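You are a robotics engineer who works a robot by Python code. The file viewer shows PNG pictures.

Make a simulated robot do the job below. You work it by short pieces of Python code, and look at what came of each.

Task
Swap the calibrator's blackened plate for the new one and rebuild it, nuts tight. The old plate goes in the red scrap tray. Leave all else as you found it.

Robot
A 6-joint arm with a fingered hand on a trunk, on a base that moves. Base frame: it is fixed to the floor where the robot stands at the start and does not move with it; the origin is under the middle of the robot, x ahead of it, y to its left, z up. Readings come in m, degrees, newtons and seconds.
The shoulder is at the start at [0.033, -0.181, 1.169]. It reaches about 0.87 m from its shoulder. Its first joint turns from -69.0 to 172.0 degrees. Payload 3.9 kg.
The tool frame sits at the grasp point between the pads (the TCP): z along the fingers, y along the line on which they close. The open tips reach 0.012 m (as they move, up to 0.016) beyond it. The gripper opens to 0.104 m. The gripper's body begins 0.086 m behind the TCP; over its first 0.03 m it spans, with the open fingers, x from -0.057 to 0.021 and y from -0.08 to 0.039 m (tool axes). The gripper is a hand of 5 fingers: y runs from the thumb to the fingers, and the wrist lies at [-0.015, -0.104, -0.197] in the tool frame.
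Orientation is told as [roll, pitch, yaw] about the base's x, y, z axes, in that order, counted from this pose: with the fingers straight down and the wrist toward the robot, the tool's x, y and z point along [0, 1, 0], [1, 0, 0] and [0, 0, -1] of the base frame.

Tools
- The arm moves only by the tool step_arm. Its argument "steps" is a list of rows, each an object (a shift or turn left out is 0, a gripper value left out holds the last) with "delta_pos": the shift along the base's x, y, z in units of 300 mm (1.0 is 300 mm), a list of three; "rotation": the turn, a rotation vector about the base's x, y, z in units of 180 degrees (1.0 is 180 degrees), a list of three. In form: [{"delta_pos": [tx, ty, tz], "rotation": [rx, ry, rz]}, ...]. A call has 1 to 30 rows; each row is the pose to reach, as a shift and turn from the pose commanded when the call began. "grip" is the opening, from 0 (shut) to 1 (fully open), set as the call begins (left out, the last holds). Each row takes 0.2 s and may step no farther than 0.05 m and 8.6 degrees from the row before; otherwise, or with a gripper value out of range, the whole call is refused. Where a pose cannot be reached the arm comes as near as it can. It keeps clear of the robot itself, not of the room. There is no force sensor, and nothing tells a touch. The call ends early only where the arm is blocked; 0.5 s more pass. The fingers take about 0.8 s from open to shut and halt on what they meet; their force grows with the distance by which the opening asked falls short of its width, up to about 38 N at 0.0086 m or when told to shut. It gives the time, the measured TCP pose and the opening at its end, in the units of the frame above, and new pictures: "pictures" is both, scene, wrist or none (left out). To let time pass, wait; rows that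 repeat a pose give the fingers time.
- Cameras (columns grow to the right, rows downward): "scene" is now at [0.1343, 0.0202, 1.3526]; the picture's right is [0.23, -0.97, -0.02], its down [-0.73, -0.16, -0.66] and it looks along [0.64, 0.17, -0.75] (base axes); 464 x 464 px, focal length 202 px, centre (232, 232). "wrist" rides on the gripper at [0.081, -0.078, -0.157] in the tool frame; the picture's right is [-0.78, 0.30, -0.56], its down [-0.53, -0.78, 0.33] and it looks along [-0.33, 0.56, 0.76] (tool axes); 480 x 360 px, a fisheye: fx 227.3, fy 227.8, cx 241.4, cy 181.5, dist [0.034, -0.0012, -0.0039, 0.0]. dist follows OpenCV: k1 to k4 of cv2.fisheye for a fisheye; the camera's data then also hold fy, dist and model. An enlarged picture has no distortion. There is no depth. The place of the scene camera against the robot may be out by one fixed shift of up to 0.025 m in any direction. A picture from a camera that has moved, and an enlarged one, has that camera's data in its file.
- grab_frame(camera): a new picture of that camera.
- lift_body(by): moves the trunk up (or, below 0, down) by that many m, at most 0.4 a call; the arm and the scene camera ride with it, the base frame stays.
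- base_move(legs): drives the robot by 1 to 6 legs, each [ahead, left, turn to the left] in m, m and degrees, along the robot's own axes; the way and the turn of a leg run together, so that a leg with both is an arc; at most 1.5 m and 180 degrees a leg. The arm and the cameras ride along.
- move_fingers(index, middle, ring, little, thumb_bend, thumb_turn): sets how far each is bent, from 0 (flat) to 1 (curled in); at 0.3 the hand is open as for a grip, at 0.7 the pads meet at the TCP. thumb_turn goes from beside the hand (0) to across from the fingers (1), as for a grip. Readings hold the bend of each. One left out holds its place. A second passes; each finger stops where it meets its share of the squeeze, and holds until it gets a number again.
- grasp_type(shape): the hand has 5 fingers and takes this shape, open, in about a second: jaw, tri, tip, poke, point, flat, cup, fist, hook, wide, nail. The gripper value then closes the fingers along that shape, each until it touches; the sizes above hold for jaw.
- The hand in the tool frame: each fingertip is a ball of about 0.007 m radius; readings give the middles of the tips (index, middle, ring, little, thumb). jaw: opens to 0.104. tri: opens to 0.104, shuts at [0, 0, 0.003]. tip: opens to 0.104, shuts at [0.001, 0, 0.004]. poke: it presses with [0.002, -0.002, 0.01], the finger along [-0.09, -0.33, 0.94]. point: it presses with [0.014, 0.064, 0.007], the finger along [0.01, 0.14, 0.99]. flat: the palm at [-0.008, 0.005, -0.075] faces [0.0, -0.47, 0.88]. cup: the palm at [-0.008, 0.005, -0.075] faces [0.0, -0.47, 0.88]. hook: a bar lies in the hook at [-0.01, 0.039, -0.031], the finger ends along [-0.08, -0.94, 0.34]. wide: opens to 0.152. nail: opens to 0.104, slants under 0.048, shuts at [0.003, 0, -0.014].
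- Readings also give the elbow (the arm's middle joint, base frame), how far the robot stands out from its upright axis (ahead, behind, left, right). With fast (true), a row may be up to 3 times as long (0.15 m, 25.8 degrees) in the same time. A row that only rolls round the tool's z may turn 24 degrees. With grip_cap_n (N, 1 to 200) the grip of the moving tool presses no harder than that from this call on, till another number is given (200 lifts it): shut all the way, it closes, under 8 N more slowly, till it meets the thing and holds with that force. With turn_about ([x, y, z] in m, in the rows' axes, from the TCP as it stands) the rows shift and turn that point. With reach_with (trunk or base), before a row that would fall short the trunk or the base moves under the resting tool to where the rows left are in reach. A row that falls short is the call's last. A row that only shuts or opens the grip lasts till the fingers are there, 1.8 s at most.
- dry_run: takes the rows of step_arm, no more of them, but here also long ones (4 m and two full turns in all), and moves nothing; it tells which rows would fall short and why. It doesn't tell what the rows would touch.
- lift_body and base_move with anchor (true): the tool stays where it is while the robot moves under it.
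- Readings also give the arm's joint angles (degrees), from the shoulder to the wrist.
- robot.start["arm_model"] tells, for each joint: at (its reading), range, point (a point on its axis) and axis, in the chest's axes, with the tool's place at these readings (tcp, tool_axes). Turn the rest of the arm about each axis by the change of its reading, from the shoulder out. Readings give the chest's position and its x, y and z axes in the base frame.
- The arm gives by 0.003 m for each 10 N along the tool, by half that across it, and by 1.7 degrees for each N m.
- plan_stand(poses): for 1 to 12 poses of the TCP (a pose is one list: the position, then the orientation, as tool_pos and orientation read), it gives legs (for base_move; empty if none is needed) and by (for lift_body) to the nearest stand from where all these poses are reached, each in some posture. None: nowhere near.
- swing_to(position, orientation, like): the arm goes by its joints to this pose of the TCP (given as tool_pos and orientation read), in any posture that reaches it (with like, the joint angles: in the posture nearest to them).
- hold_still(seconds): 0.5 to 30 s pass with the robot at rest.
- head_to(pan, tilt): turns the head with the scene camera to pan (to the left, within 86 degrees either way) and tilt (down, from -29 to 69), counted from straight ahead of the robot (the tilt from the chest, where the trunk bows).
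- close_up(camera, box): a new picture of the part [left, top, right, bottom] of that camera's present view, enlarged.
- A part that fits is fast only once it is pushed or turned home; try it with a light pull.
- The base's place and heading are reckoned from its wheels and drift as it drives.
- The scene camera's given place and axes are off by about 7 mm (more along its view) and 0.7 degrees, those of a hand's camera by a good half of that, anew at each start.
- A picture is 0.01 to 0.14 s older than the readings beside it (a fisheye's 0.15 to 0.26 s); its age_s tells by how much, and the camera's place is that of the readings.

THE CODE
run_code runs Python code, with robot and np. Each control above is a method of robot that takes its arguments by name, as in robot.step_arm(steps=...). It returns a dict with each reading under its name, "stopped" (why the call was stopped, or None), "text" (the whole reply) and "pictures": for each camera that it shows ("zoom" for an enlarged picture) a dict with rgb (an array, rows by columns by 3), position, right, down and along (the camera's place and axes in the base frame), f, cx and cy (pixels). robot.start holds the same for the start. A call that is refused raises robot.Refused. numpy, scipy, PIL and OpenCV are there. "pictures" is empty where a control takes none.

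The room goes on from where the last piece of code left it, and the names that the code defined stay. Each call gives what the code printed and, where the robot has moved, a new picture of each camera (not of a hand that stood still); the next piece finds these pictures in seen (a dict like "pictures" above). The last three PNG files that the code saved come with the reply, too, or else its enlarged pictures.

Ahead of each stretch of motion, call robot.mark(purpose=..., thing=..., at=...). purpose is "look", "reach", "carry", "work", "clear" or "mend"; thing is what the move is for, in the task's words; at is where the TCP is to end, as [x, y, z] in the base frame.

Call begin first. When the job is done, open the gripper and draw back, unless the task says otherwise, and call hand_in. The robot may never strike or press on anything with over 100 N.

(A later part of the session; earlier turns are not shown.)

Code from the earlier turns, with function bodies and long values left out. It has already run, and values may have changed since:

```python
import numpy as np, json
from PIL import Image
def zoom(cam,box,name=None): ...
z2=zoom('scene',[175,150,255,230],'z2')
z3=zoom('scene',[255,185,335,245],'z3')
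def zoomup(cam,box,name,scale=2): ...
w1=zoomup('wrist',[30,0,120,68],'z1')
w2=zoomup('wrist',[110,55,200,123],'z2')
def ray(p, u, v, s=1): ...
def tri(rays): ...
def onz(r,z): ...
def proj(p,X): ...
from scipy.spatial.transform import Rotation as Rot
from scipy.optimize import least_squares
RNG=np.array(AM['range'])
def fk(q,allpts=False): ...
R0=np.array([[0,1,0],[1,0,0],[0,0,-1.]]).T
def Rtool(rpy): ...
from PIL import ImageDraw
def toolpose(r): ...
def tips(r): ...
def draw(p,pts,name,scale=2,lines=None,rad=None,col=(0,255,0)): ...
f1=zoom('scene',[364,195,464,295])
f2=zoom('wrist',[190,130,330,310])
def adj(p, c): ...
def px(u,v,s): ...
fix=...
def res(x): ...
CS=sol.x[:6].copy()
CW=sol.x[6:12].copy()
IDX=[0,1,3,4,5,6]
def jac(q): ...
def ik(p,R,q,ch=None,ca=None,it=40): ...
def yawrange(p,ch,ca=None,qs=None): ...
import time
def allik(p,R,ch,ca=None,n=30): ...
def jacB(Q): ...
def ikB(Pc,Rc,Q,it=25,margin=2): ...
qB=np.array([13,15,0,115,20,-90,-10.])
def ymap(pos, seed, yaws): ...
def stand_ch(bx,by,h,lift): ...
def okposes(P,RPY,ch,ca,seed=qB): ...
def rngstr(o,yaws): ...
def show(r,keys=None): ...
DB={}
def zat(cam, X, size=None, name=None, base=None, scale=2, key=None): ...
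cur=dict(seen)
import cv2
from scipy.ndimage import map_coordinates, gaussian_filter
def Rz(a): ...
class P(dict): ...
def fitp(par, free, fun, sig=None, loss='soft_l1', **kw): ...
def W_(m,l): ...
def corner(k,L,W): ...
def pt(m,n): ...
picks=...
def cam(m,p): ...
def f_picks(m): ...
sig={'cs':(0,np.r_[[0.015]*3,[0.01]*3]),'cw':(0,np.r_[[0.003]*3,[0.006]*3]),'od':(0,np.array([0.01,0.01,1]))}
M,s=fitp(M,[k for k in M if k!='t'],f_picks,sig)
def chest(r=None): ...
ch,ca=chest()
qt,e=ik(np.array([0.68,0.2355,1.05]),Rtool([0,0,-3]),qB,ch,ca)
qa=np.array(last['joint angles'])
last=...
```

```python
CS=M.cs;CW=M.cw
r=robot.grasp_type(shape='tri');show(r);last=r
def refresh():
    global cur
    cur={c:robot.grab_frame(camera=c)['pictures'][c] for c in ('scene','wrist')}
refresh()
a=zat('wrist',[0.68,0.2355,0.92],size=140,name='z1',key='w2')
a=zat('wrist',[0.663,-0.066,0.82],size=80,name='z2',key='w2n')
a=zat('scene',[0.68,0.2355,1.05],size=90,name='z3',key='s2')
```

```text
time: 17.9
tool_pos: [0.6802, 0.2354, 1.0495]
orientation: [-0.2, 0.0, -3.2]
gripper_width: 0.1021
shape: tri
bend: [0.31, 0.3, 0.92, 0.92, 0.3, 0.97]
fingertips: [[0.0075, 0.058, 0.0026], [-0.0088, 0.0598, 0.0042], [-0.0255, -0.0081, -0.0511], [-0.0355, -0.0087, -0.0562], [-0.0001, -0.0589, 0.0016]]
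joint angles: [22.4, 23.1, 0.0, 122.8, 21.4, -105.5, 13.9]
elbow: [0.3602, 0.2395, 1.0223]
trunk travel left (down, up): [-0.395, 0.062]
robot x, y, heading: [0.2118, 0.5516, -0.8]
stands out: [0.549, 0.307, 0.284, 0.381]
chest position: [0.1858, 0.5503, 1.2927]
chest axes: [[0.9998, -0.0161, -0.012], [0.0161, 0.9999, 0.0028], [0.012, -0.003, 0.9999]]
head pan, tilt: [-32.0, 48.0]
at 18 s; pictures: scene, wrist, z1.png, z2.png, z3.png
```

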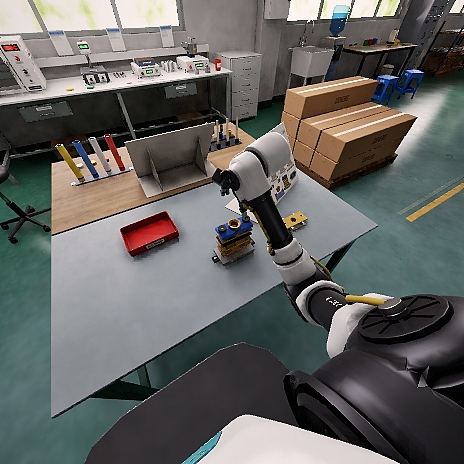

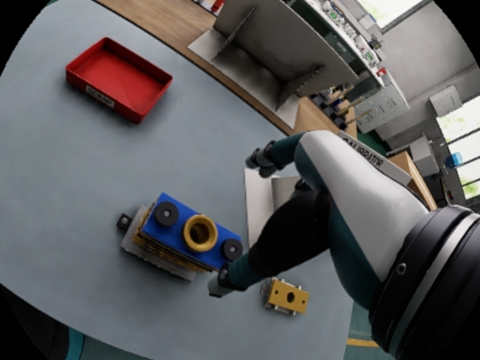

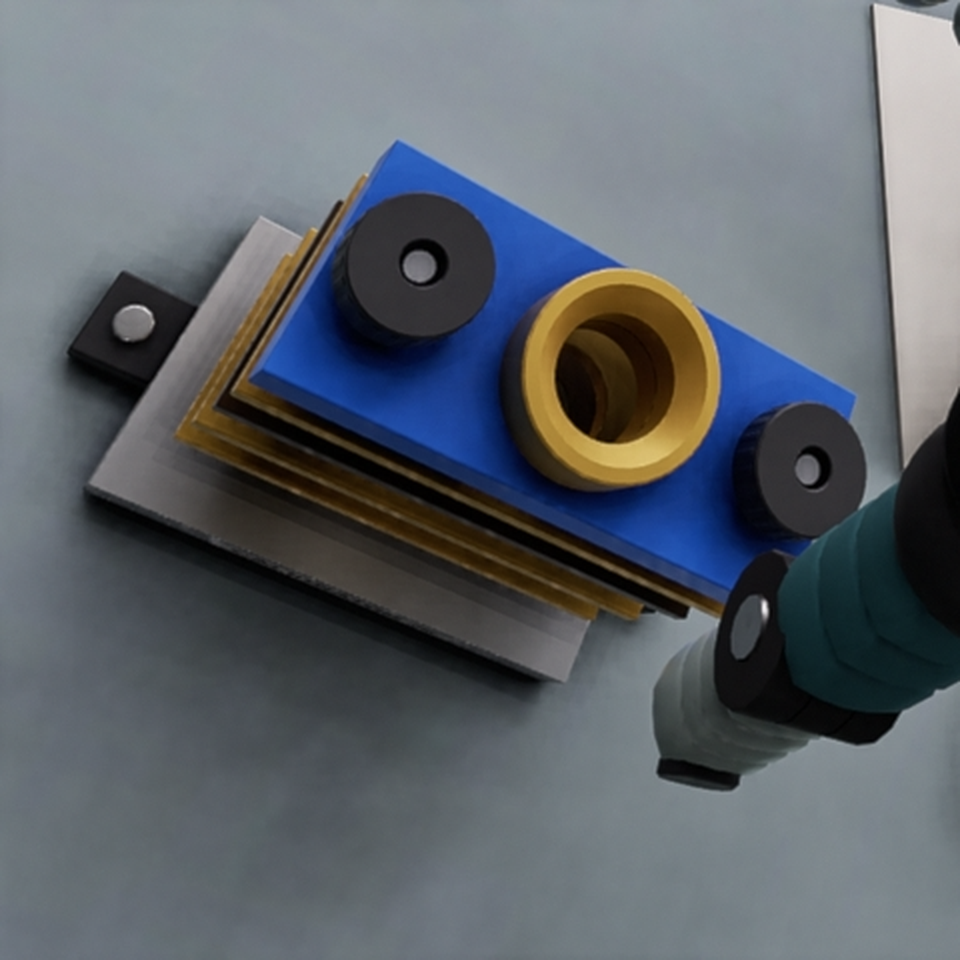

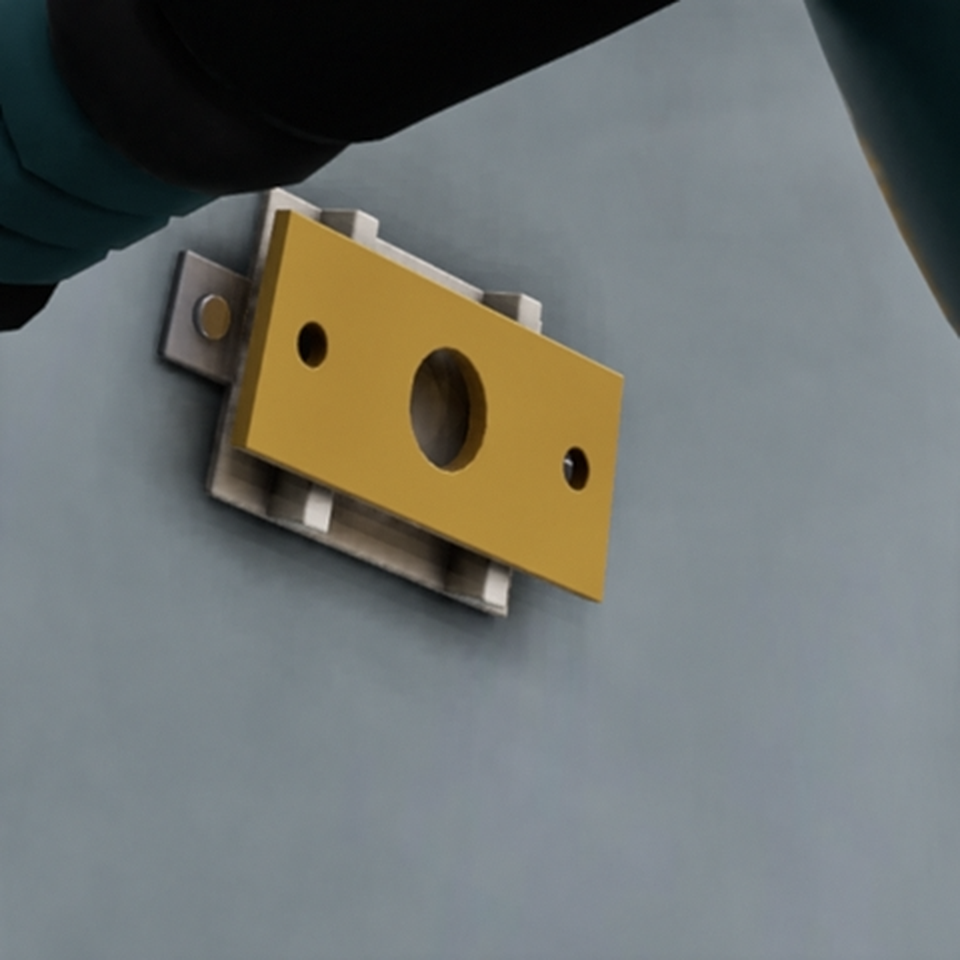

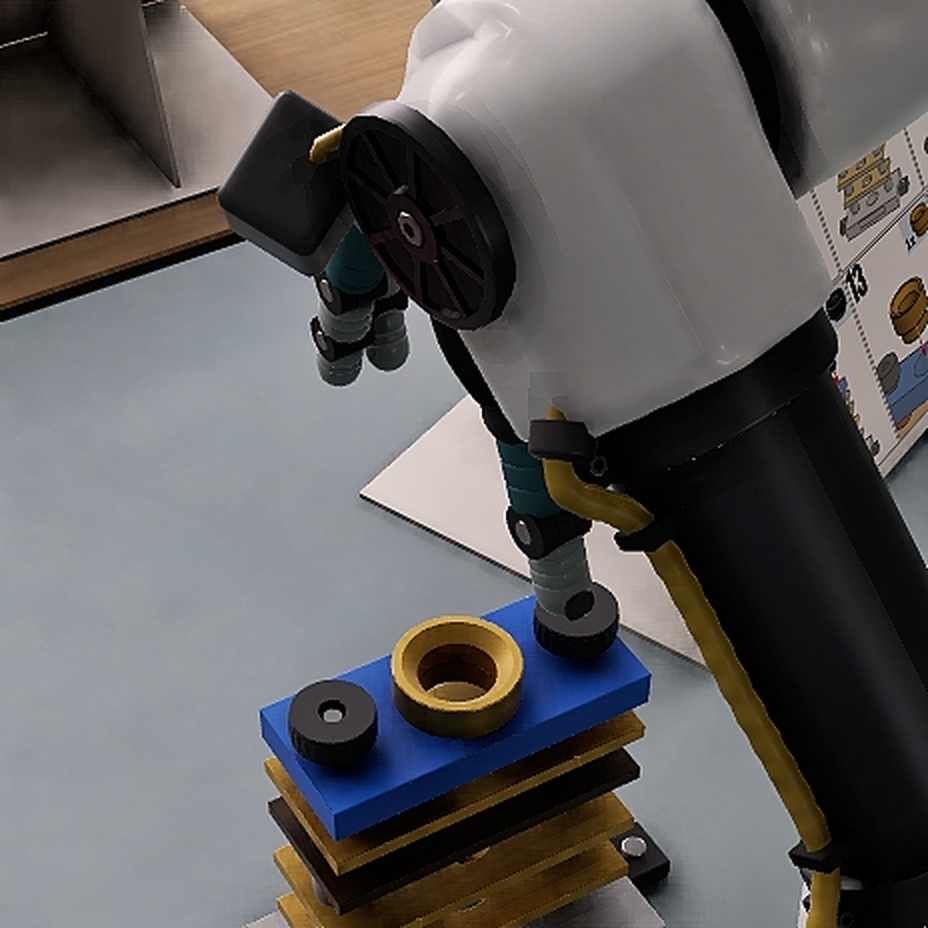

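```python
picks+= [(DB['w2'],2,0,dict(blue_BL=(398,139),blue_FL=(262,369),blue_BR=(855,395),blue0_FL=(250,379),nut_L=(424,262),nut_R=(812,467),cup_C=(621,374),base_BL=(262,216),base_FL=(89,484),base_FR=(567,682),screw_L=(134,323))),
 (DB['w2n'],2,0,dict(new_BL=(290,210),new_BR=(624,378),new_FR=(601,602),new_FL=(246,448),new_hL=(312,344),new_hR=(576,468),new_hC=(448,409))),
 (DB['s2'],2,0,dict(blue_BL=(260,711),blue_FL=(334,811),blue_FR=(651,673),nut_L=(333,711),cup_C=(457,663),screw_R=(633,845)))]
tp=tips(last)
fix+=[(0,DB['s2'],np.array([340,365])/2,tp[0]),(0,DB['s2'],np.array([389,350])/2,tp[1]),(0,DB['s2'],np.array([560,594])/2,tp[4])]
M,s=fitp(M,[k for k in M if k!='t'],f_picks,sig);print(s.cost,len(s.fun))
for k,v in M.items(): print(k,np.round(v,4),end='; ')
# ---------- edge fitter
def box(c,R,W,L,h,holes=(),edges=True): return dict(k='box',c=np.array(c,float),R=R,W=W,L=L,h=h,holes=holes,e=edges)   # c: middle of the top face
def cyl(c,R,r,h,ri=(),edges=True): return dict(k='cyl',c=np.array(c,float),R=R,r=r,h=h,ri=ri,e=edges)
def circ(r,n,x=0,y=0,z=0):
    a=(np.arange(n)+0.5)*2*np.pi/n
    return np.c_[x+r*np.cos(a),y+r*np.sin(a),np.full(n,z)],np.c_[-np.sin(a),np.cos(a),np.zeros(n)]
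def samples(o,eye):
    Ps=[];Ts=[]
    if o['k']=='box':
        W,L,h=o['W'],o['L'],o['h']
        for z in (0,-h):
            for s in (-1,1):
                t=np.linspace(-.47,.47,24);Ps.append(np.c_[np.full(24,s*W/2),t*L,np.full(24,z)]);Ts.append(np.tile([0,1,0],(24,1)))
                t=np.linspace(-.45,.45,14);Ps.append(np.c_[t*W,np.full(14,s*L/2),np.full(14,z)]);Ts.append(np.tile([1,0,0],(14,1)))
        for sx in (-1,1):
            for sy in (-1,1):
                Ps.append(np.array([[sx*W/2,sy*L/2,-h*k] for k in (0.35,0.65)]));Ts.append(np.tile([0,0,1],(2,1)))
        for (y,r) in o['holes']:
            p,t=circ(r,20,0,y);Ps.append(p);Ts.append(t)
    else:
        r,h=o['r'],o['h']
        for z in (0,-h):
            p,t=circ(r,32,z=z);Ps.append(p);Ts.append(t)
        for ri in o['ri']:
            p,t=circ(ri,24);Ps.append(p);Ts.append(t)
        e=(eye-o['c'])@o['R'];a0=np.arctan2(e[1],e[0]);da=np.arccos(min(1,r/max(np.hypot(e[0],e[1]),1e-6)))
        for s in (-1,1):
            k=np.linspace(.15,.85,6);Ps.append(np.c_[np.full(6,r*np.cos(a0+s*da)),np.full(6,r*np.sin(a0+s*da)),-h*k]);Ts.append(np.tile([0,0,1],(6,1)))
    return np.concatenate(Ps)@o['R'].T+o['c'],np.concatenate(Ts)@o['R'].T
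def hidden(X,eye,objs,shr=0.00015):
    hid=np.zeros(len(X),bool)
    for o in objs:
        if o['k']=='cap':
            a,b=o['a'],o['b']
            for t in np.linspace(0,1,max(2,int(np.linalg.norm(b-a)/0.003))):
                c=a+(b-a)*t;d=X-eye;n=np.linalg.norm(d,axis=1);d=d/n[:,None];s=d@(c-eye)
                hid|=(np.linalg.norm(eye+d*s[:,None]-c,axis=1)<o['r'])&(s<n+o['r']*0.5)
            continue
        e=(eye-o['c'])@o['R'];d=(X-eye)@o['R'];d=np.where(np.abs(d)<1e-9,1e-9,d)
        t1=(-o['h']+shr-e[2])/d[:,2];t2=(-shr-e[2])/d[:,2];lo=np.minimum(t1,t2);hi=np.maximum(t1,t2)
        if o['k']=='box':
            for i,w in ((0,o['W']/2-shr),(1,o['L']/2-shr)):
                t1=(-w-e[i])/d[:,i];t2=(w-e[i])/d[:,i];lo=np.maximum(lo,np.minimum(t1,t2));hi=np.minimum(hi,np.maximum(t1,t2))
        else:
            A=d[:,0]**2+d[:,1]**2;B=d[:,0]*e[0]+d[:,1]*e[1];C=e[0]**2+e[1]**2-(o['r']-shr)**2;D=B*B-A*C
            sq=np.sqrt(np.maximum(D,0));lo=np.maximum(lo,(-B-sq)/A);hi=np.where(D>0,np.minimum(hi,(-B+sq)/A),-9)
        hid|=(lo<hi)&(lo<1)&(hi>0)
    return hid
def prep(p):
    if 'lab' not in p:
        im=np.sqrt(p['rgb'].astype(float)/255+0.01)*255
        p['lab']=np.stack([gaussian_filter(im[...,i],0.8) for i in range(3)],-1)
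    return p['lab']
def allsamples(objs,eye):
    S=[samples(o,eye) for o in objs if o['k']!='cap' and o['e']]
    return np.concatenate([s[0] for s in S]),np.concatenate([s[1] for s in S])
def measure(p,c,objs,srch,thr=3.0):
    eye=np.array(c['position']);X,T=allsamples(objs,eye)
    uv=proj(c,X);t=proj(c,X+T*1e-4)-uv;t/=np.maximum(np.linalg.norm(t,axis=1,keepdims=True),1e-9);n=np.c_[-t[:,1],t[:,0]]
    H,W=p['rgb'].shape[:2];ok=(uv[:,0]>srch+2)&(uv[:,0]<W-srch-2)&(uv[:,1]>srch+2)&(uv[:,1]<H-srch-2)&~hidden(X,eye,objs)
    for poly in p.get('mask',[]):
        ok&=np.array([cv2.pointPolygonTest(np.array(poly,np.float32)/2,(float(u),float(v)),False)<0 for u,v in uv])
    idx=np.where(ok)[0];im=prep(p);s=np.arange(-srch-1,srch+1.01,0.25)
    prof=0
    for k in (-1.5,0,1.5):
        G=uv[idx,None]+n[idx,None]*s[None,:,None]+t[idx,None]*k-0.5
        prof=prof+np.stack([map_coordinates(im[...,i],[G[...,1],G[...,0]],order=1,mode='nearest') for i in range(3)],-1)/3
    g=np.linalg.norm(prof[:,4:]-prof[:,:-4],axis=2);s=s[2:-2]
    pk=(g[:,1:-1]>=g[:,2:])&(g[:,1:-1]>=g[:,:-2]);sc=np.where(pk,np.sqrt(g[:,1:-1])*np.exp(-0.5*(s[1:-1]/(0.6*srch))**2),0)
    j=sc.argmax(1)+1;a=np.arange(len(idx));gm=g[a,j];den=g[a,j-1]-2*gm+g[a,j+1]
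    off=s[j]+0.25*np.clip(0.5*(g[a,j-1]-g[a,j+1])/np.where(den<0,den,-1),-1,1)
    good=(sc.max(1)>0)&(gm>thr)
    return idx[good],(uv[idx]+n[idx]*off[:,None])[good],n[idx][good],np.clip(gm[good]/15,0.2,1)
def edgefit(m,free,views,sig=None,srchs=(6,4,2.5),extra=None,verbose=True):
    # views: list of (picture, function m -> (camera, objects))
    for srch in srchs:
        ms=[measure(p,*f(m),srch) for p,f in views]
        def fun(q):
            r=[]
            for (p,f),(idx,uv,n,w) in zip(views,ms):
                c,objs=f(q);X,_=allsamples(objs,np.array(c['position']))
                r.append(((proj(c,X[idx])-uv)*n).sum(1)*w/0.5)
            if extra: r.append(extra(q))
            return np.concatenate(r)
        m,s=fitp(m,free,fun,sig,loss='cauchy',max_nfev=15)
    if verbose: print('edges',[len(x[0]) for x in ms],'median px %.2f'%(0.5*np.median(np.abs(s.fun))))
    return m
def overlay(p,c,objs,name,scale=2,pts=None):
    eye=np.array(c['position']);X,T=allsamples(objs,eye);uv=proj(c,X[~hidden(X,eye,objs)])*scale
    im=Image.fromarray(p['rgb']); im=im.resize((im.width*scale,im.height*scale),Image.LANCZOS); d=ImageDraw.Draw(im)
    for u,v in uv: d.rectangle([u-1,v-1,u,v],fill=(0,255,0))
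    if pts is not None:
        for u,v in proj(c,pts)*scale: d.line([u-5,v,u+5,v],fill=(255,0,255));d.line([u,v-5,u,v+5],fill=(255,0,255))
    im.save(name+'.png')
M.update(rn=0.0138,hn=0.011,rni=0.0043,rc=0.020,rci=0.017,rh=0.0047,rH=0.013,rs=0.0095,bx=0.,by=0.)
def stack(m,parts='p3 k p4 r blue nL nR cup'):
    R=Rz(m.yaw);parts=parts.split();o=[box(W_(m,[0,0,m.hb]),R,m.Wb,m.Lb,m.hb)]
    for k,z in (('p1',m.z1),('p2',m.z2),('p3',m.z3),('p4',m.z4)):
        if k in parts or k in('p1','p2'): o.append(box(W_(m,[0,0,z]),R,m.W,m.L,m.t,holes=[(0,m.rH)]))
    if 'blue' in parts: o.append(box(W_(m,[0,0,m.zb]),R,m.W,m.L,m.tb))
    for k,s in (('nL',1),('nR',-1)):
        if k in parts: o.append(cyl(W_(m,[0,s*m.d/2,m.zn]),R,m.rn,m.hn,(m.rni,)))
        top=m.zb-m.tb if 'r' in parts else (m.z4-m.t if 'k' in parts else m.z3-m.t)
        o.append(cyl(W_(m,[0,s*m.d/2,top]),R,m.rs,top-m.hb,edges=False))
    if 'cup' in parts: o.append(cyl(W_(m,[0,0,m.zc]),R,m.rc,m.zc-m.zb,(m.rci,)))
    return o
def plate(m,c,R): return box(c,R,m.W,m.L,m.t,holes=[(0,m.rH),(m.d/2,m.rh),(-m.d/2,m.rh)])
def newpl(m): return [plate(m,[m.nx,m.ny,m.zt+m.nz],Rz(m.nyaw))]
overlay(DB['w2'],cam(M,DB['w2']),stack(M),'z1');overlay(DB['s1'],cam(M,DB['s1']),stack(M),'z2');overlay(DB['w2n'],cam(M,DB['w2n']),newpl(M),'z3')
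```

```text
59.73882603356967 273
cx 0.6839; cy 0.2338; yaw -2.9693; zt 0.7994; Lb 0.1416; Wb 0.0807; hb 0.0131; L 0.121; W 0.0521; t 0.005; z1 0.0418; z2 0.0698; z3 0.0979; z4 0.1194; zb 0.1463; tb 0.0138; d 0.0932; zn 0.1631; zc 0.1596; ds 0.1663; hs 0.0107; nx 0.6681; ny -0.0701; nyaw -3.0262; nz 0.0215; cs [-0.0054  0.0134  0.0128 -0.0073  0.0029  0.0069]; cw [-0.0023  0.0008  0.0008 -0.0073  0.0017  0.0105]; od [0.0092 0.006  0.2794];
at 18 s; pictures: z1.png, z2.png, z3.png
```

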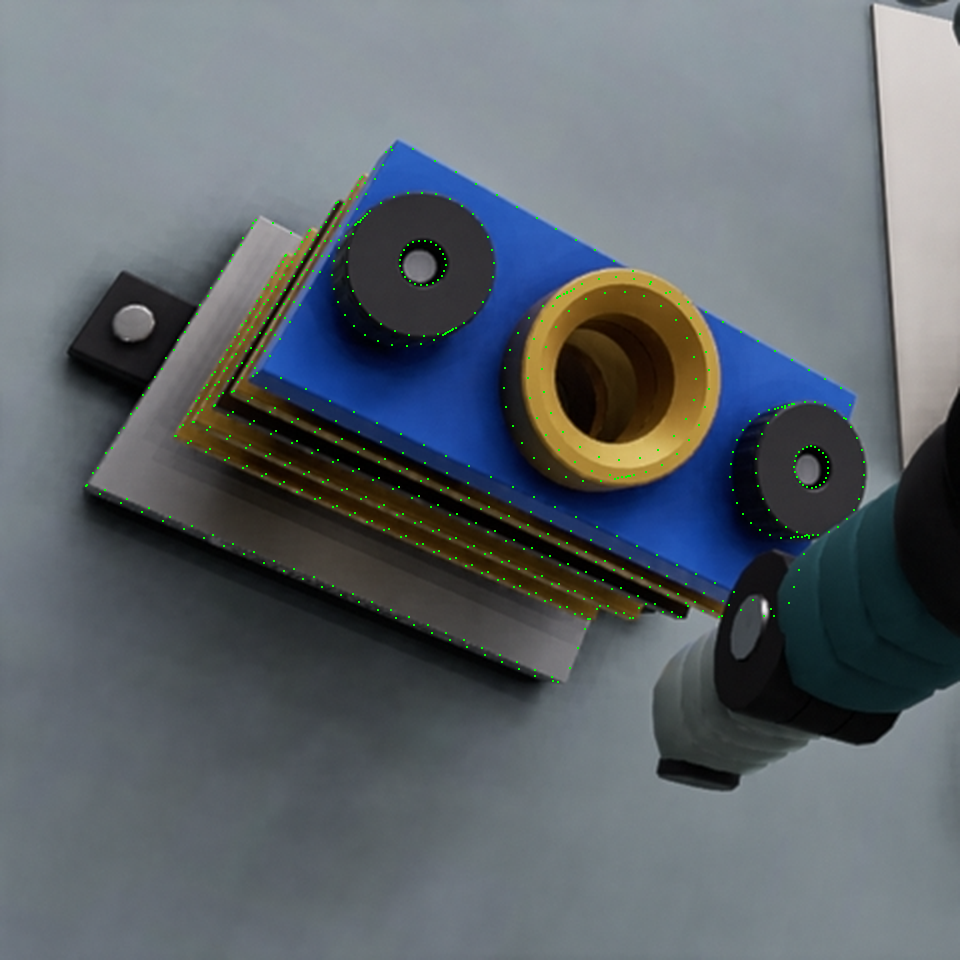

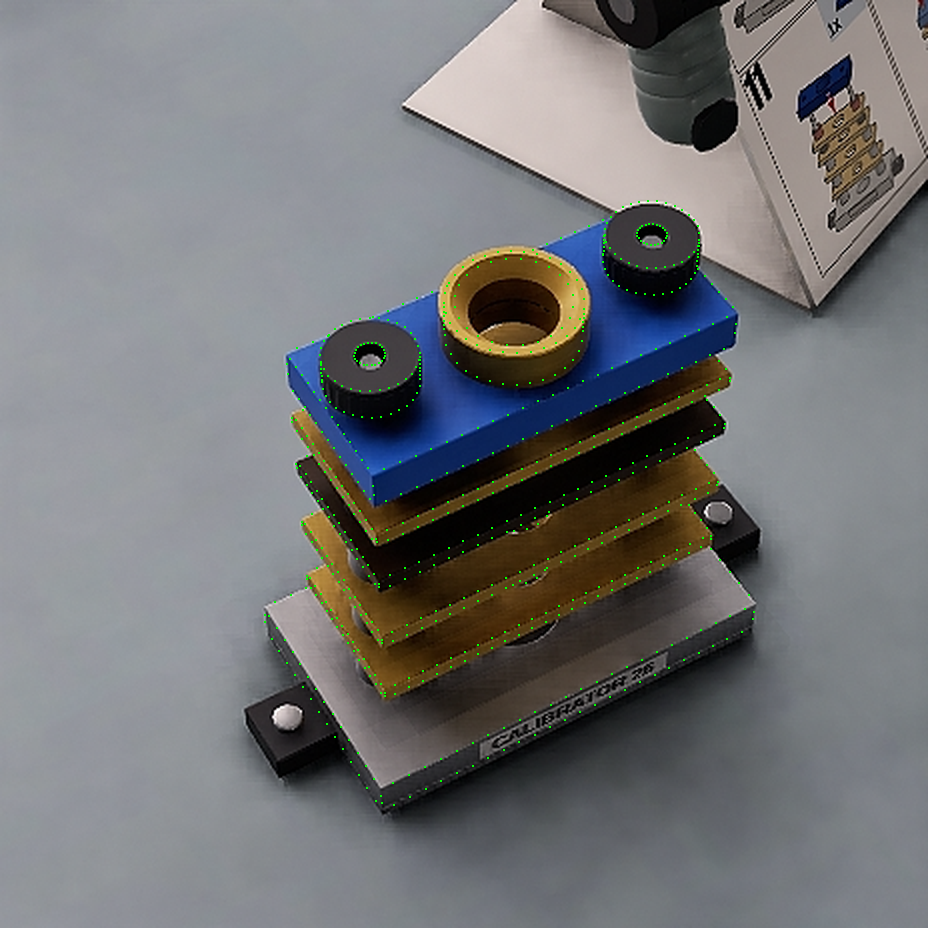

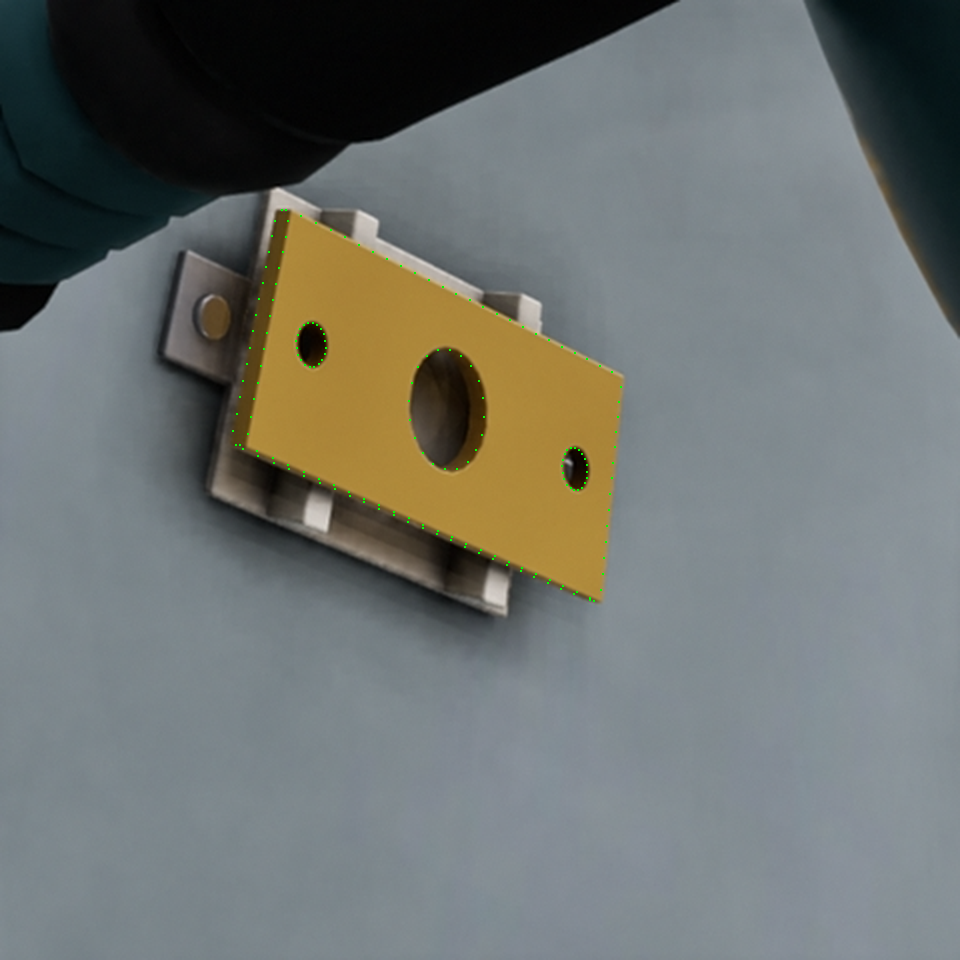

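```python
def perturb(c,e,about):
    q=dict(c);R=Rot.from_rotvec(e[3:]).as_matrix()
    q['position']=about+R@(np.array(c['position'])-about)+e[:3]
    for k in('right','down','along'):q[k]=R@np.array(c[k])
    return q
def camE(m,p,ek):
    c=cam(m,p)
    return perturb(c,m[ek],p['tool'][0] if p['cam']=='wrist' else np.array(c['position']))
def camOld(m,p,ek):
    c=perturb(cam(m,p),m[ek],np.array(p['position']))
    R=Rz(-m.od[2]);q=dict(c);q['position']=R@(c['position']-[0.21+m.od[0],0.55+m.od[1],0])+[0.21,0.55,0]
    for k in('right','down','along'):q[k]=R@np.array(c[k])
    return q
ESIG=np.r_[[0.0004]*3,[0.0012]*3]
for k in ('e0s','e0w','e1s','e1w','e2w'): M[k]=np.zeros(6);sig[k]=(0,ESIG)
DB['w2']['mask']=[[(640,700),(745,540),(880,480),(960,380),(960,800),(640,800)]]
VIEWS=[(DB['s1'],lambda m:(camE(m,DB['s1'],'e1s'),stack(m))),(DB['s1n'],lambda m:(camE(m,DB['s1n'],'e1s'),newpl(m))),
 (DB['w1'],lambda m:(camE(m,DB['w1'],'e1w'),stack(m))),(DB['w2'],lambda m:(camE(m,DB['w2'],'e2w'),stack(m))),(DB['w2n'],lambda m:(camE(m,DB['w2n'],'e2w'),newpl(m))),
 (z2,lambda m:(camOld(m,z2,'e0s'),stack(m))),(z3,lambda m:(camOld(m,z3,'e0s'),newpl(m))),(w1,lambda m:(camOld(m,w1,'e0w'),stack(m))),(w2,lambda m:(camOld(m,w2,'e0w'),newpl(m)))]
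def f_fix(m): return np.concatenate([(proj(cam(m,p),X)[0]-uv)/2.5 for ci,p,uv,X in fix])
t=time.time()
free=[k for k in M if k not in('ds','hs','rs','bx','by')]
M2=edgefit(M,free,VIEWS,sig,srchs=(3,2),extra=f_fix);print(time.time()-t)
for k,v in M2.items(): print(k,np.round(v,4),end='; ')
print(f_fix(M2)*2.5)
```

```text
edges [795, 179, 769, 735, 178, 828, 179, 815, 177] median px 0.24
78.23849368095398
cx 0.683; cy 0.2344; yaw -2.9952; zt 0.8014; Lb 0.1415; Wb 0.0807; hb 0.0127; L 0.121; W 0.052; t 0.0059; z1 0.041; z2 0.0692; z3 0.0974; z4 0.1194; zb 0.1458; tb 0.0143; d 0.0931; zn 0.1619; zc 0.16; ds 0.1663; hs 0.0107; nx 0.6674; ny -0.0685; nyaw -2.9585; nz 0.0207; cs [-0.0032  0.0128  0.0135 -0.0097  0.0006  0.0064]; cw [-0.0031  0.0013  0.0007 -0.0069  0.0019  0.0107]; od [0.0076 0.0042 0.3586]; rn 0.0139; hn 0.0107; rni 0.0044; rc 0.0215; rci 0.0183; rh 0.0046; rH 0.0133; rs 0.0095; bx 0.0; by 0.0; e0s [ 0.      0.0001 -0.      0.0004 -0.0015  0.0004]; e0w [-0.     -0.0001  0.      0.0013 -0.     -0.0002]; e1s [0.0002 0.     0.0022 0.0003 0.0002 0.0007]; e1w [-0.0001  0.0009  0.0023 -0.0027  0.0014  0.0008]; e2w [-0.0001 -0.0002 -0.0002 -0.0004 -0.0014 -0.0011]; [ 3.2893  2.621  -1.9413 -0.7568  0.1929  0.661  13.3795  4.4476  0.6592  1.0605 -0.6684 -2.4977 -1.7051 -1.0944  7.9713 -5.2326  2.5803  0.4567
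 -0.3407  0.0901  4.0831 -4.5999]
at 18 s; pictures: none, as the robot has not moved
```

```python
M=M2;CS=M.cs;CW=M.cw
from scipy.spatial.transform import Slerp
CMD=[np.array([0.68,0.2355,1.05]),Rtool([0,0,-3])]
LOG=[]
def asR(o): return Rtool([0,0,o]) if np.isscalar(o) else (np.array(o) if np.ndim(o)==2 else Rtool(o))
def rpy(R): return Rot.from_matrix(R@R0.T).as_euler('xyz',degrees=True)
def make_path(wps,v=0.2,w=38,acc=0.5,blend=0.03,vend=None,start=None):
    # wps: [(pos, orientation or None, optional speed of that leg)]; corners are rounded, speed ramps up and down
    p0,R_0=start or CMD;Pp=[p0];RR=[R_0];V=[]
    for x in wps:
        Pp.append(np.array(x[0],float));RR.append(RR[-1] if x[1] is None else asR(x[1]));V.append(x[2] if len(x)>2 else v)
    n=len(wps);Pp=np.array(Pp);Ls=np.linalg.norm(np.diff(Pp,axis=0),axis=1)
    sl=Slerp(np.arange(n+1),Rot.from_matrix(np.array(RR)))
    u=np.linspace(0,n,200*n+1);X=np.c_[[np.interp(u,np.arange(n+1),Pp[:,i]) for i in range(3)]].T
    bl=np.broadcast_to(blend,(max(n-1,1),))
    for k in range(1,n):
        if min(Ls[k-1],Ls[k])<1e-6: continue
        b=min(bl[k-1],0.49*Ls[k-1],0.49*Ls[k]);a0=b/Ls[k-1];a1=b/Ls[k]
        if b<1e-5: continue
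        A=Pp[k]+(Pp[k-1]-Pp[k])*a0;B=Pp[k]+(Pp[k+1]-Pp[k])*a1
        m=(u>k-a0)&(u<k+a1);t=np.where(u[m]<k,0.5*(u[m]-(k-a0))/a0,0.5+0.5*(u[m]-k)/a1)[:,None]
        X[m]=(1-t)**2*A+2*t*(1-t)*Pp[k]+t**2*B
    Rs=sl(u);dp=np.linalg.norm(np.diff(X,axis=0),axis=1);da=np.degrees((Rs[1:]*Rs[:-1].inv()).magnitude())
    ds=np.maximum(np.maximum(dp,da*0.2/w),1e-9);leg=np.minimum((0.5*(u[1:]+u[:-1])).astype(int),n-1)
    vm=np.minimum(np.array(V)[leg]*ds/np.maximum(dp,1e-12),np.where(da>1e-9,w*ds/np.maximum(da,1e-12),9))
    vm=np.minimum(vm,0.24*ds/np.maximum(dp,1e-12))
    vv=np.r_[0.01,np.minimum(vm[1:],vm[:-1]),0.005]
    for i in range(1,len(vv)): vv[i]=min(vv[i],np.sqrt(vv[i-1]**2+2*acc*ds[i-1]))
    for i in range(len(vv)-2,-1,-1): vv[i]=min(vv[i],np.sqrt(vv[i+1]**2+2*acc*ds[i]))
    T=np.r_[0,np.cumsum(ds/(0.5*(vv[1:]+vv[:-1])))];N=max(1,int(np.ceil(T[-1]/0.2)))
    uu=np.interp(np.arange(1,N+1)/N*T[-1],T,u)
    return [(np.array([np.interp(x,u,X[:,i]) for i in range(3)]),sl(min(x,n)).as_matrix()) for x in uu]
def rows_of(poses):
    return [{'delta_pos':((p-CMD[0])/0.3).tolist(),'rotation':(Rot.from_matrix(R@CMD[1].T).as_rotvec()/np.pi).tolist()} for p,R in poses]
def brief(r):
    print('t',r['time'],'pos',r['tool_pos'],'rpy',r['orientation'],'w',r['gripper_width'],'q',r['joint angles'],'stopped',r['stopped'])
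def run(poses,grip=None,quiet=False,**kw):
    global last,CMD
    for i in range(0,len(poses),30):
        part=poses[i:i+30];a=dict(kw)
        if grip is not None and i==0: a['grip']=float(grip)
        r=robot.step_arm(steps=rows_of(part),**a);last=r;LOG.append({k:v for k,v in r.items() if k!='pictures'})
        if r['stopped'] or 'short' in r['text']:
            print(r['text']);CMD=[np.array(r['tool_pos']),Rtool(r['orientation'])];raise RuntimeError('stopped')
        CMD=[part[-1][0].copy(),part[-1][1].copy()]
    if not quiet: brief(r)
    return r
def check(poses,q=None):
    ch,ca=chest();q=np.array(last['joint angles'] if q is None else q);worst=99;mx=0;ez=9
    for p,R in poses:
        q2,e=ik(p,R,q,ch,ca,it=20)
        if e>1e-3: print('unreachable',p.round(3),rpy(R).round(0),q2.round(0));return False
        mg=np.minimum(q2-RNG[:,0],RNG[:,1]-q2)[IDX].min();worst=min(worst,mg);mx=max(mx,np.abs(q2-q).max());q=q2
        ez=min(ez,(ca@fk(q,True)[2][3]+ch)[2])
    return dict(margin=round(worst,1),maxstep=round(mx,1),elbow_z=round(ez,3),n=len(poses),q=q.round(0).tolist())
def go(wps,grip=None,quiet=False,kw={},**k):
    poses=make_path(wps,**k);c=check(poses)
    if not c: raise RuntimeError('not reachable')
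    return run(poses,grip,quiet,**kw)
def grip(g,cap=None,quiet=False):
    kw={} if cap is None else {'grip_cap_n':cap}
    r=run([tuple(CMD)],grip=g,quiet=True,**kw)
    if not quiet: brief(r);print('   tips',r['fingertips'],'bend',r['bend'])
    return r
ch,ca=chest()
yaws=np.arange(-120,121,10)
print(' '*28+''.join('0' if y==0 else ('|' if y%90==0 else ' ') for y in yaws))
for Pq in [[0.685,0.281,0.962],[0.68,0.188,0.962],[0.685,0.281,1.0],[0.667,-0.0685,0.825],[0.667,-0.0685,0.87],[0.565,0.09,0.815],[0.565,0.09,0.9],[0.565,0.24,0.815],[0.565,0.24,0.92],[0.60,0.24,1.0],[0.58,0.35,0.815],[0.58,0.35,0.9],[0.68,0.42,0.815],[0.68,0.42,0.9],[0.68,0.38,0.99],[0.66,0.08,0.815],[0.565,-0.03,0.815]]:
    o,Q=okposes([Pq]*len(yaws),[[0,0,y] for y in yaws],ch,ca)
    print('   %-24s'%Pq,rngstr(o,yaws),Q[12].round(0) if o[12] else '')
```

```text
|        0        |   
   [0.685, 0.281, 0.962]    ...##################.... [ 14.  10.   0. 117.  10. -93.   4.]
   [0.68, 0.188, 0.962]     ...##################.... [ 10.  34.   0. 114.  31. -82.  13.]
   [0.685, 0.281, 1.0]      ....################..... [  18.   11.    0.  120.   11. -100.    5.]
   [0.667, -0.0685, 0.825]  .#############........... [ 27.  46.   0.  47.  63. -53. -39.]
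   [0.667, -0.0685, 0.87]   ###############.......... [ 21.  51.   0.  59.  64. -57. -30.]
   [0.565, 0.09, 0.815]     ########################. [-25.  55.   0. 104.  40. -37.  17.]
   [0.565, 0.09, 0.9]       ...######.......#######.. 
   [0.565, 0.24, 0.815]     .#######################. [-18.  23.   0. 118.  15. -61.  11.]
   [0.565, 0.24, 0.92]      ...####################.. [-18.  38.   0. 134.  22. -73.  26.]
   [0.6, 0.24, 1.0]         ......################... [ -4.  43.   0. 137.  31. -87.  29.]
   [0.58, 0.35, 0.815]      #........##############.. [-12.  -8.   0. 118.  -5. -68.  -5.]
   [0.58, 0.35, 0.9]        ...........###########... [ -7. -10.   0. 130.  -7. -85.  -7.]
   [0.68, 0.42, 0.815]      ............############. [  5. -18.   0.  98. -16. -65.  -4.]
   [0.68, 0.42, 0.9]        .............########.... 
   [0.68, 0.38, 0.99]       ............#######...... [ 19. -16.   0. 118. -15. -98.  -8.]
   [0.66, 0.08, 0.815]      ####################..... [  3.  40.   0.  87.  42. -53.  -4.]
   [0.565, -0.03, 0.815]    ##################....... [-17.  63.   0.  83.  73. -33. -13.]
at 18 s; pictures: none, as the robot has not moved
```

```python
C=W_(M,[0,0,0]);print(C)
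robot.mark(purpose='reach',thing='brass cup on the calibrator',at=[C[0],C[1],0.9645])
r=go([([C[0],C[1],1.0],-3),([C[0],C[1],0.9645],-3,0.08)],grip=0.62);print(r['fingertips'],r['bend'])
refresh()
a=zat('wrist',[C[0],C[1],0.95],size=200,key='w3');overlay(a,cam(M,a),stack(M),'z1',pts=tips(last))
a=zat('scene',[C[0],C[1],0.95],key='s3');overlay(a,cam(M,a),stack(M),'z2',pts=tips(last))
```

```text
[0.683  0.2344 0.8014]
t 19.5 pos [0.6823, 0.2337, 0.9657] rpy [-0.2, 0.0, -3.2] w 0.0654 q [13.0, 20.4, 0.0, 116.9, 16.9, -91.0, 10.6] stopped None
[[0.0085, 0.0386, 0.0045], [-0.0097, 0.038, 0.0035], [-0.0247, -0.0072, -0.0558], [-0.0362, -0.0082, -0.0621], [0.0004, -0.0398, 0.0036]] [0.45, 0.45, 0.95, 0.96, 0.44, 0.99]
at 20 s; pictures: scene, wrist, z1.png, z2.png
```

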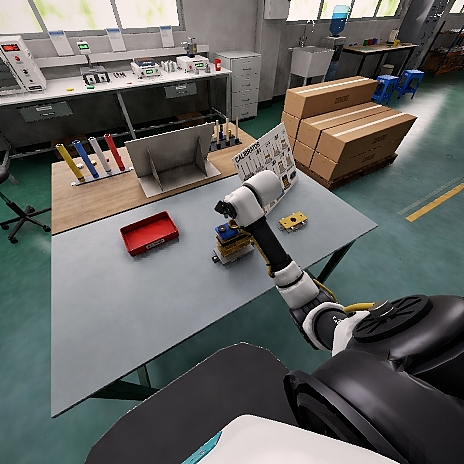

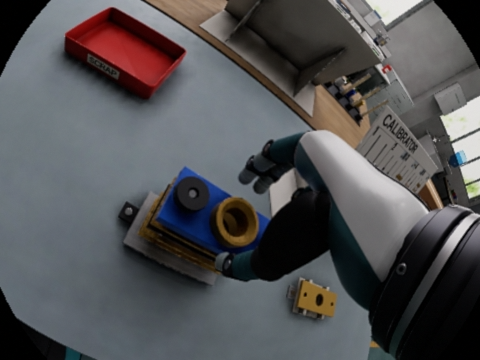

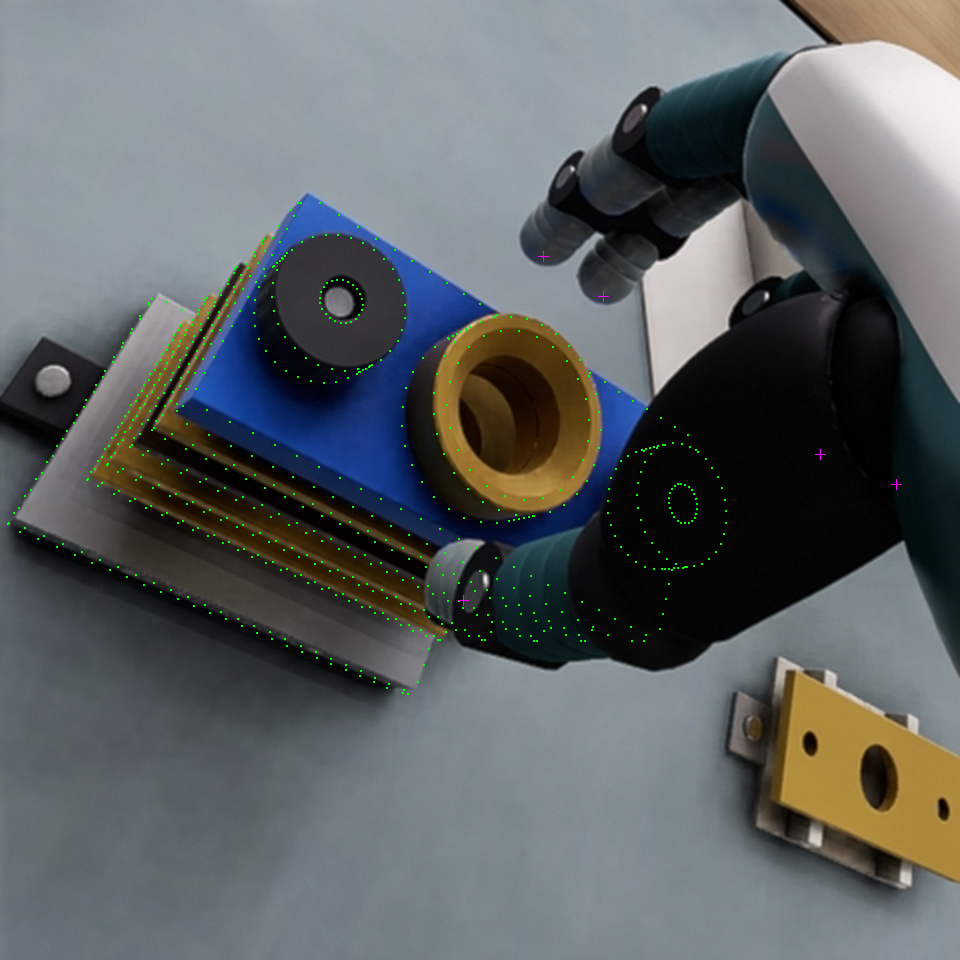

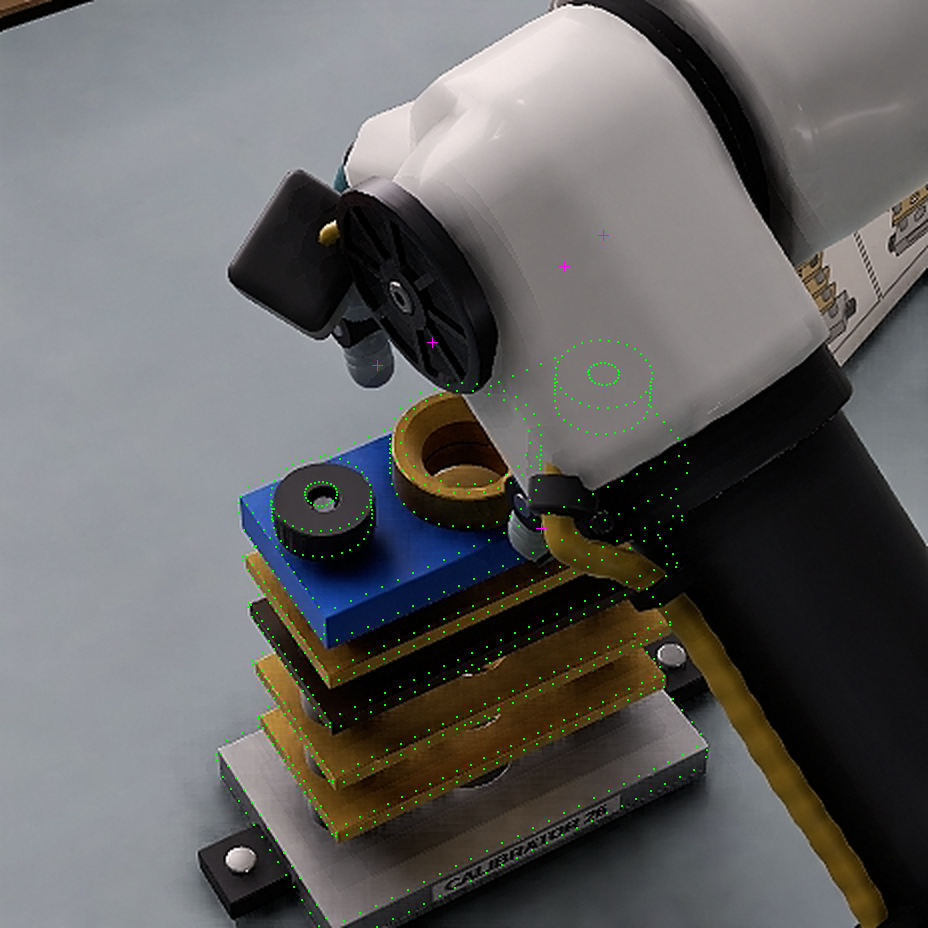

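```python
r=robot.grab_frame(camera='wrist');print(r.keys(),r['text'])
print({a:b for a,b in r['pictures']['wrist'].items() if a!='rgb'})
print({a:b for a,b in DB['w3'].items() if a not in('rgb','lab')})
def balls(r=None,rad=0.007,idx=(0,1,4)):
    return tips(r or last)[list(idx)]
def draw_balls(p,c,name,r=None,scale=2,objs=None):
    im=Image.fromarray(p['rgb']); im=im.resize((im.width*scale,im.height*scale),Image.LANCZOS); d=ImageDraw.Draw(im)
    eye=np.array(c['position'])
    for X in balls(r):
        v=X-eye;v/=np.linalg.norm(v);a=np.cross(v,[0,1,0.1]);a/=np.linalg.norm(a);b=np.cross(v,a)
        th=np.linspace(0,2*np.pi,40)[:,None];uv=proj(c,X+0.007*(np.cos(th)*a+np.sin(th)*b))*scale
        for u,v in uv: d.rectangle([u-1,v-1,u,v],fill=(255,0,255))
    if objs:
        X,T=allsamples(objs,eye)
        for u,v in proj(c,X[~hidden(X,eye,objs)])*scale: d.rectangle([u-1,v-1,u,v],fill=(0,255,0))
    im.save(name+'.png')
a=zat('wrist',[C[0],C[1],0.962],size=140);draw_balls(a,cam(M,a),'z1')
```

```text
dict_keys(['stopped', 'text', 'taken', 'pictures']) taken
{'position': array([0.6108, 0.3193, 1.1229]), 'right': array([ 0.2537, -0.789 ,  0.5596]), 'down': array([-0.8046, -0.4932, -0.3307]), 'along': array([ 0.537 , -0.3663, -0.76  ]), 'f': 227.3, 'cx': 241.4, 'cy': 181.5, 'fy': 227.8, 'dist': array([ 0.034 , -0.0012, -0.0039,  0.    ]), 'model': 'fisheye', 'age_s': 0.182}
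{'position': array([0.6108, 0.3193, 1.1229]), 'right': array([ 0.2537, -0.789 ,  0.5596]), 'down': array([-0.8046, -0.4932, -0.3307]), 'along': array([ 0.537 , -0.3663, -0.76  ]), 'f': 444.9, 'cx': 265.9, 'cy': 126.3, 'age_s': 0.182, 'cam': 'wrist', 'tool': (array([0.6823, 0.2337, 0.9657]), array([-0.2,  0. , -3.2]))}
at 20 s; pictures: z1.png
```

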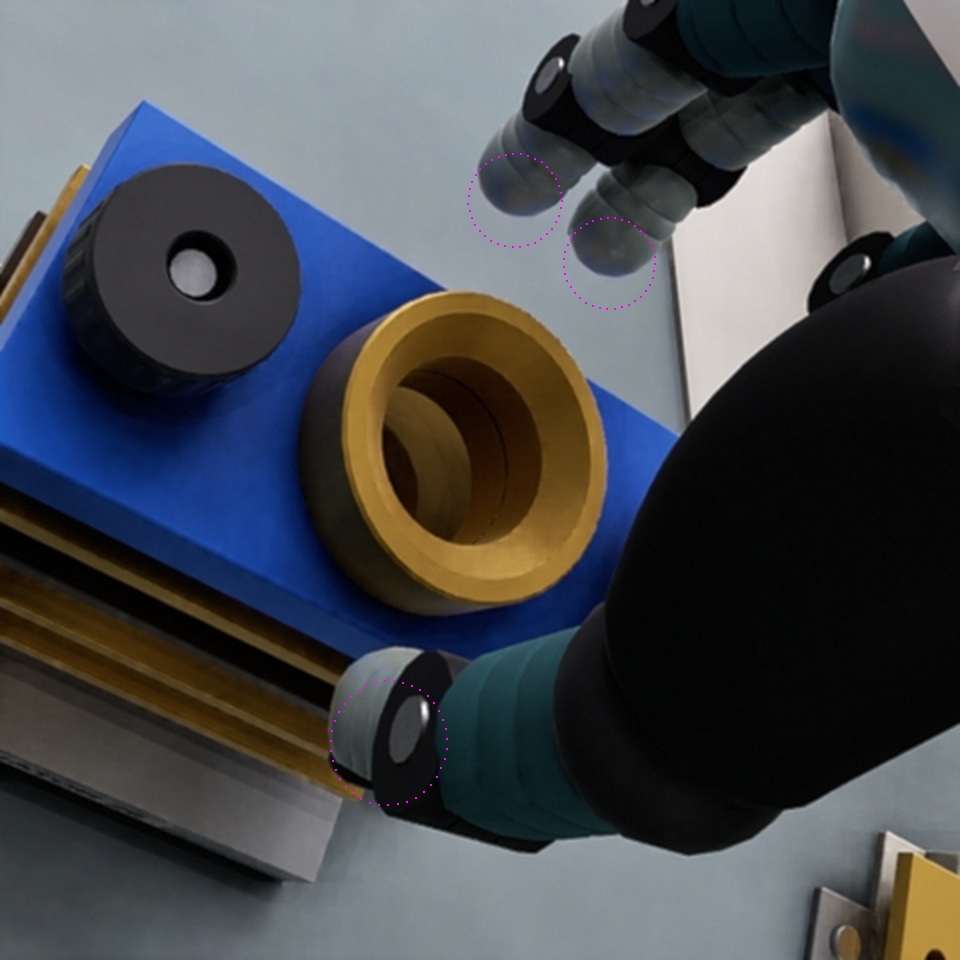

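```python
r=go([([C[0],C[1],0.9595],-3,0.05)])
r=grip(0,cap=10)
refresh()
a=zat('wrist',[C[0],C[1],0.955],size=170,key='w4');draw_balls(a,cam(M,a),'z1',objs=stack(M))
a=zat('scene',[C[0],C[1],0.95],key='s4');draw_balls(a,cam(M,a),'z2')
```

```text
t 20.2 pos [0.6825, 0.2358, 0.9604] rpy [-0.3, 0.0, -3.3] w 0.0655 q [12.5, 20.0, 0.0, 116.6, 16.4, -90.3, 10.4] stopped None
t 22.2 pos [0.683, 0.2362, 0.9604] rpy [-0.3, -0.1, -3.3] w 0.0347 q [12.5, 19.9, 0.0, 116.5, 16.3, -90.3, 10.3] stopped None
   tips [[0.0097, 0.0234, 0.0037], [-0.0091, 0.0236, 0.0035], [-0.0257, -0.0074, -0.0602], [-0.0356, -0.0072, -0.0659], [0.0008, -0.0275, 0.003]] bend [0.58, 0.57, 0.98, 0.99, 0.55, 1.0]
at 22 s; pictures: scene, wrist, z1.png, z2.png
```

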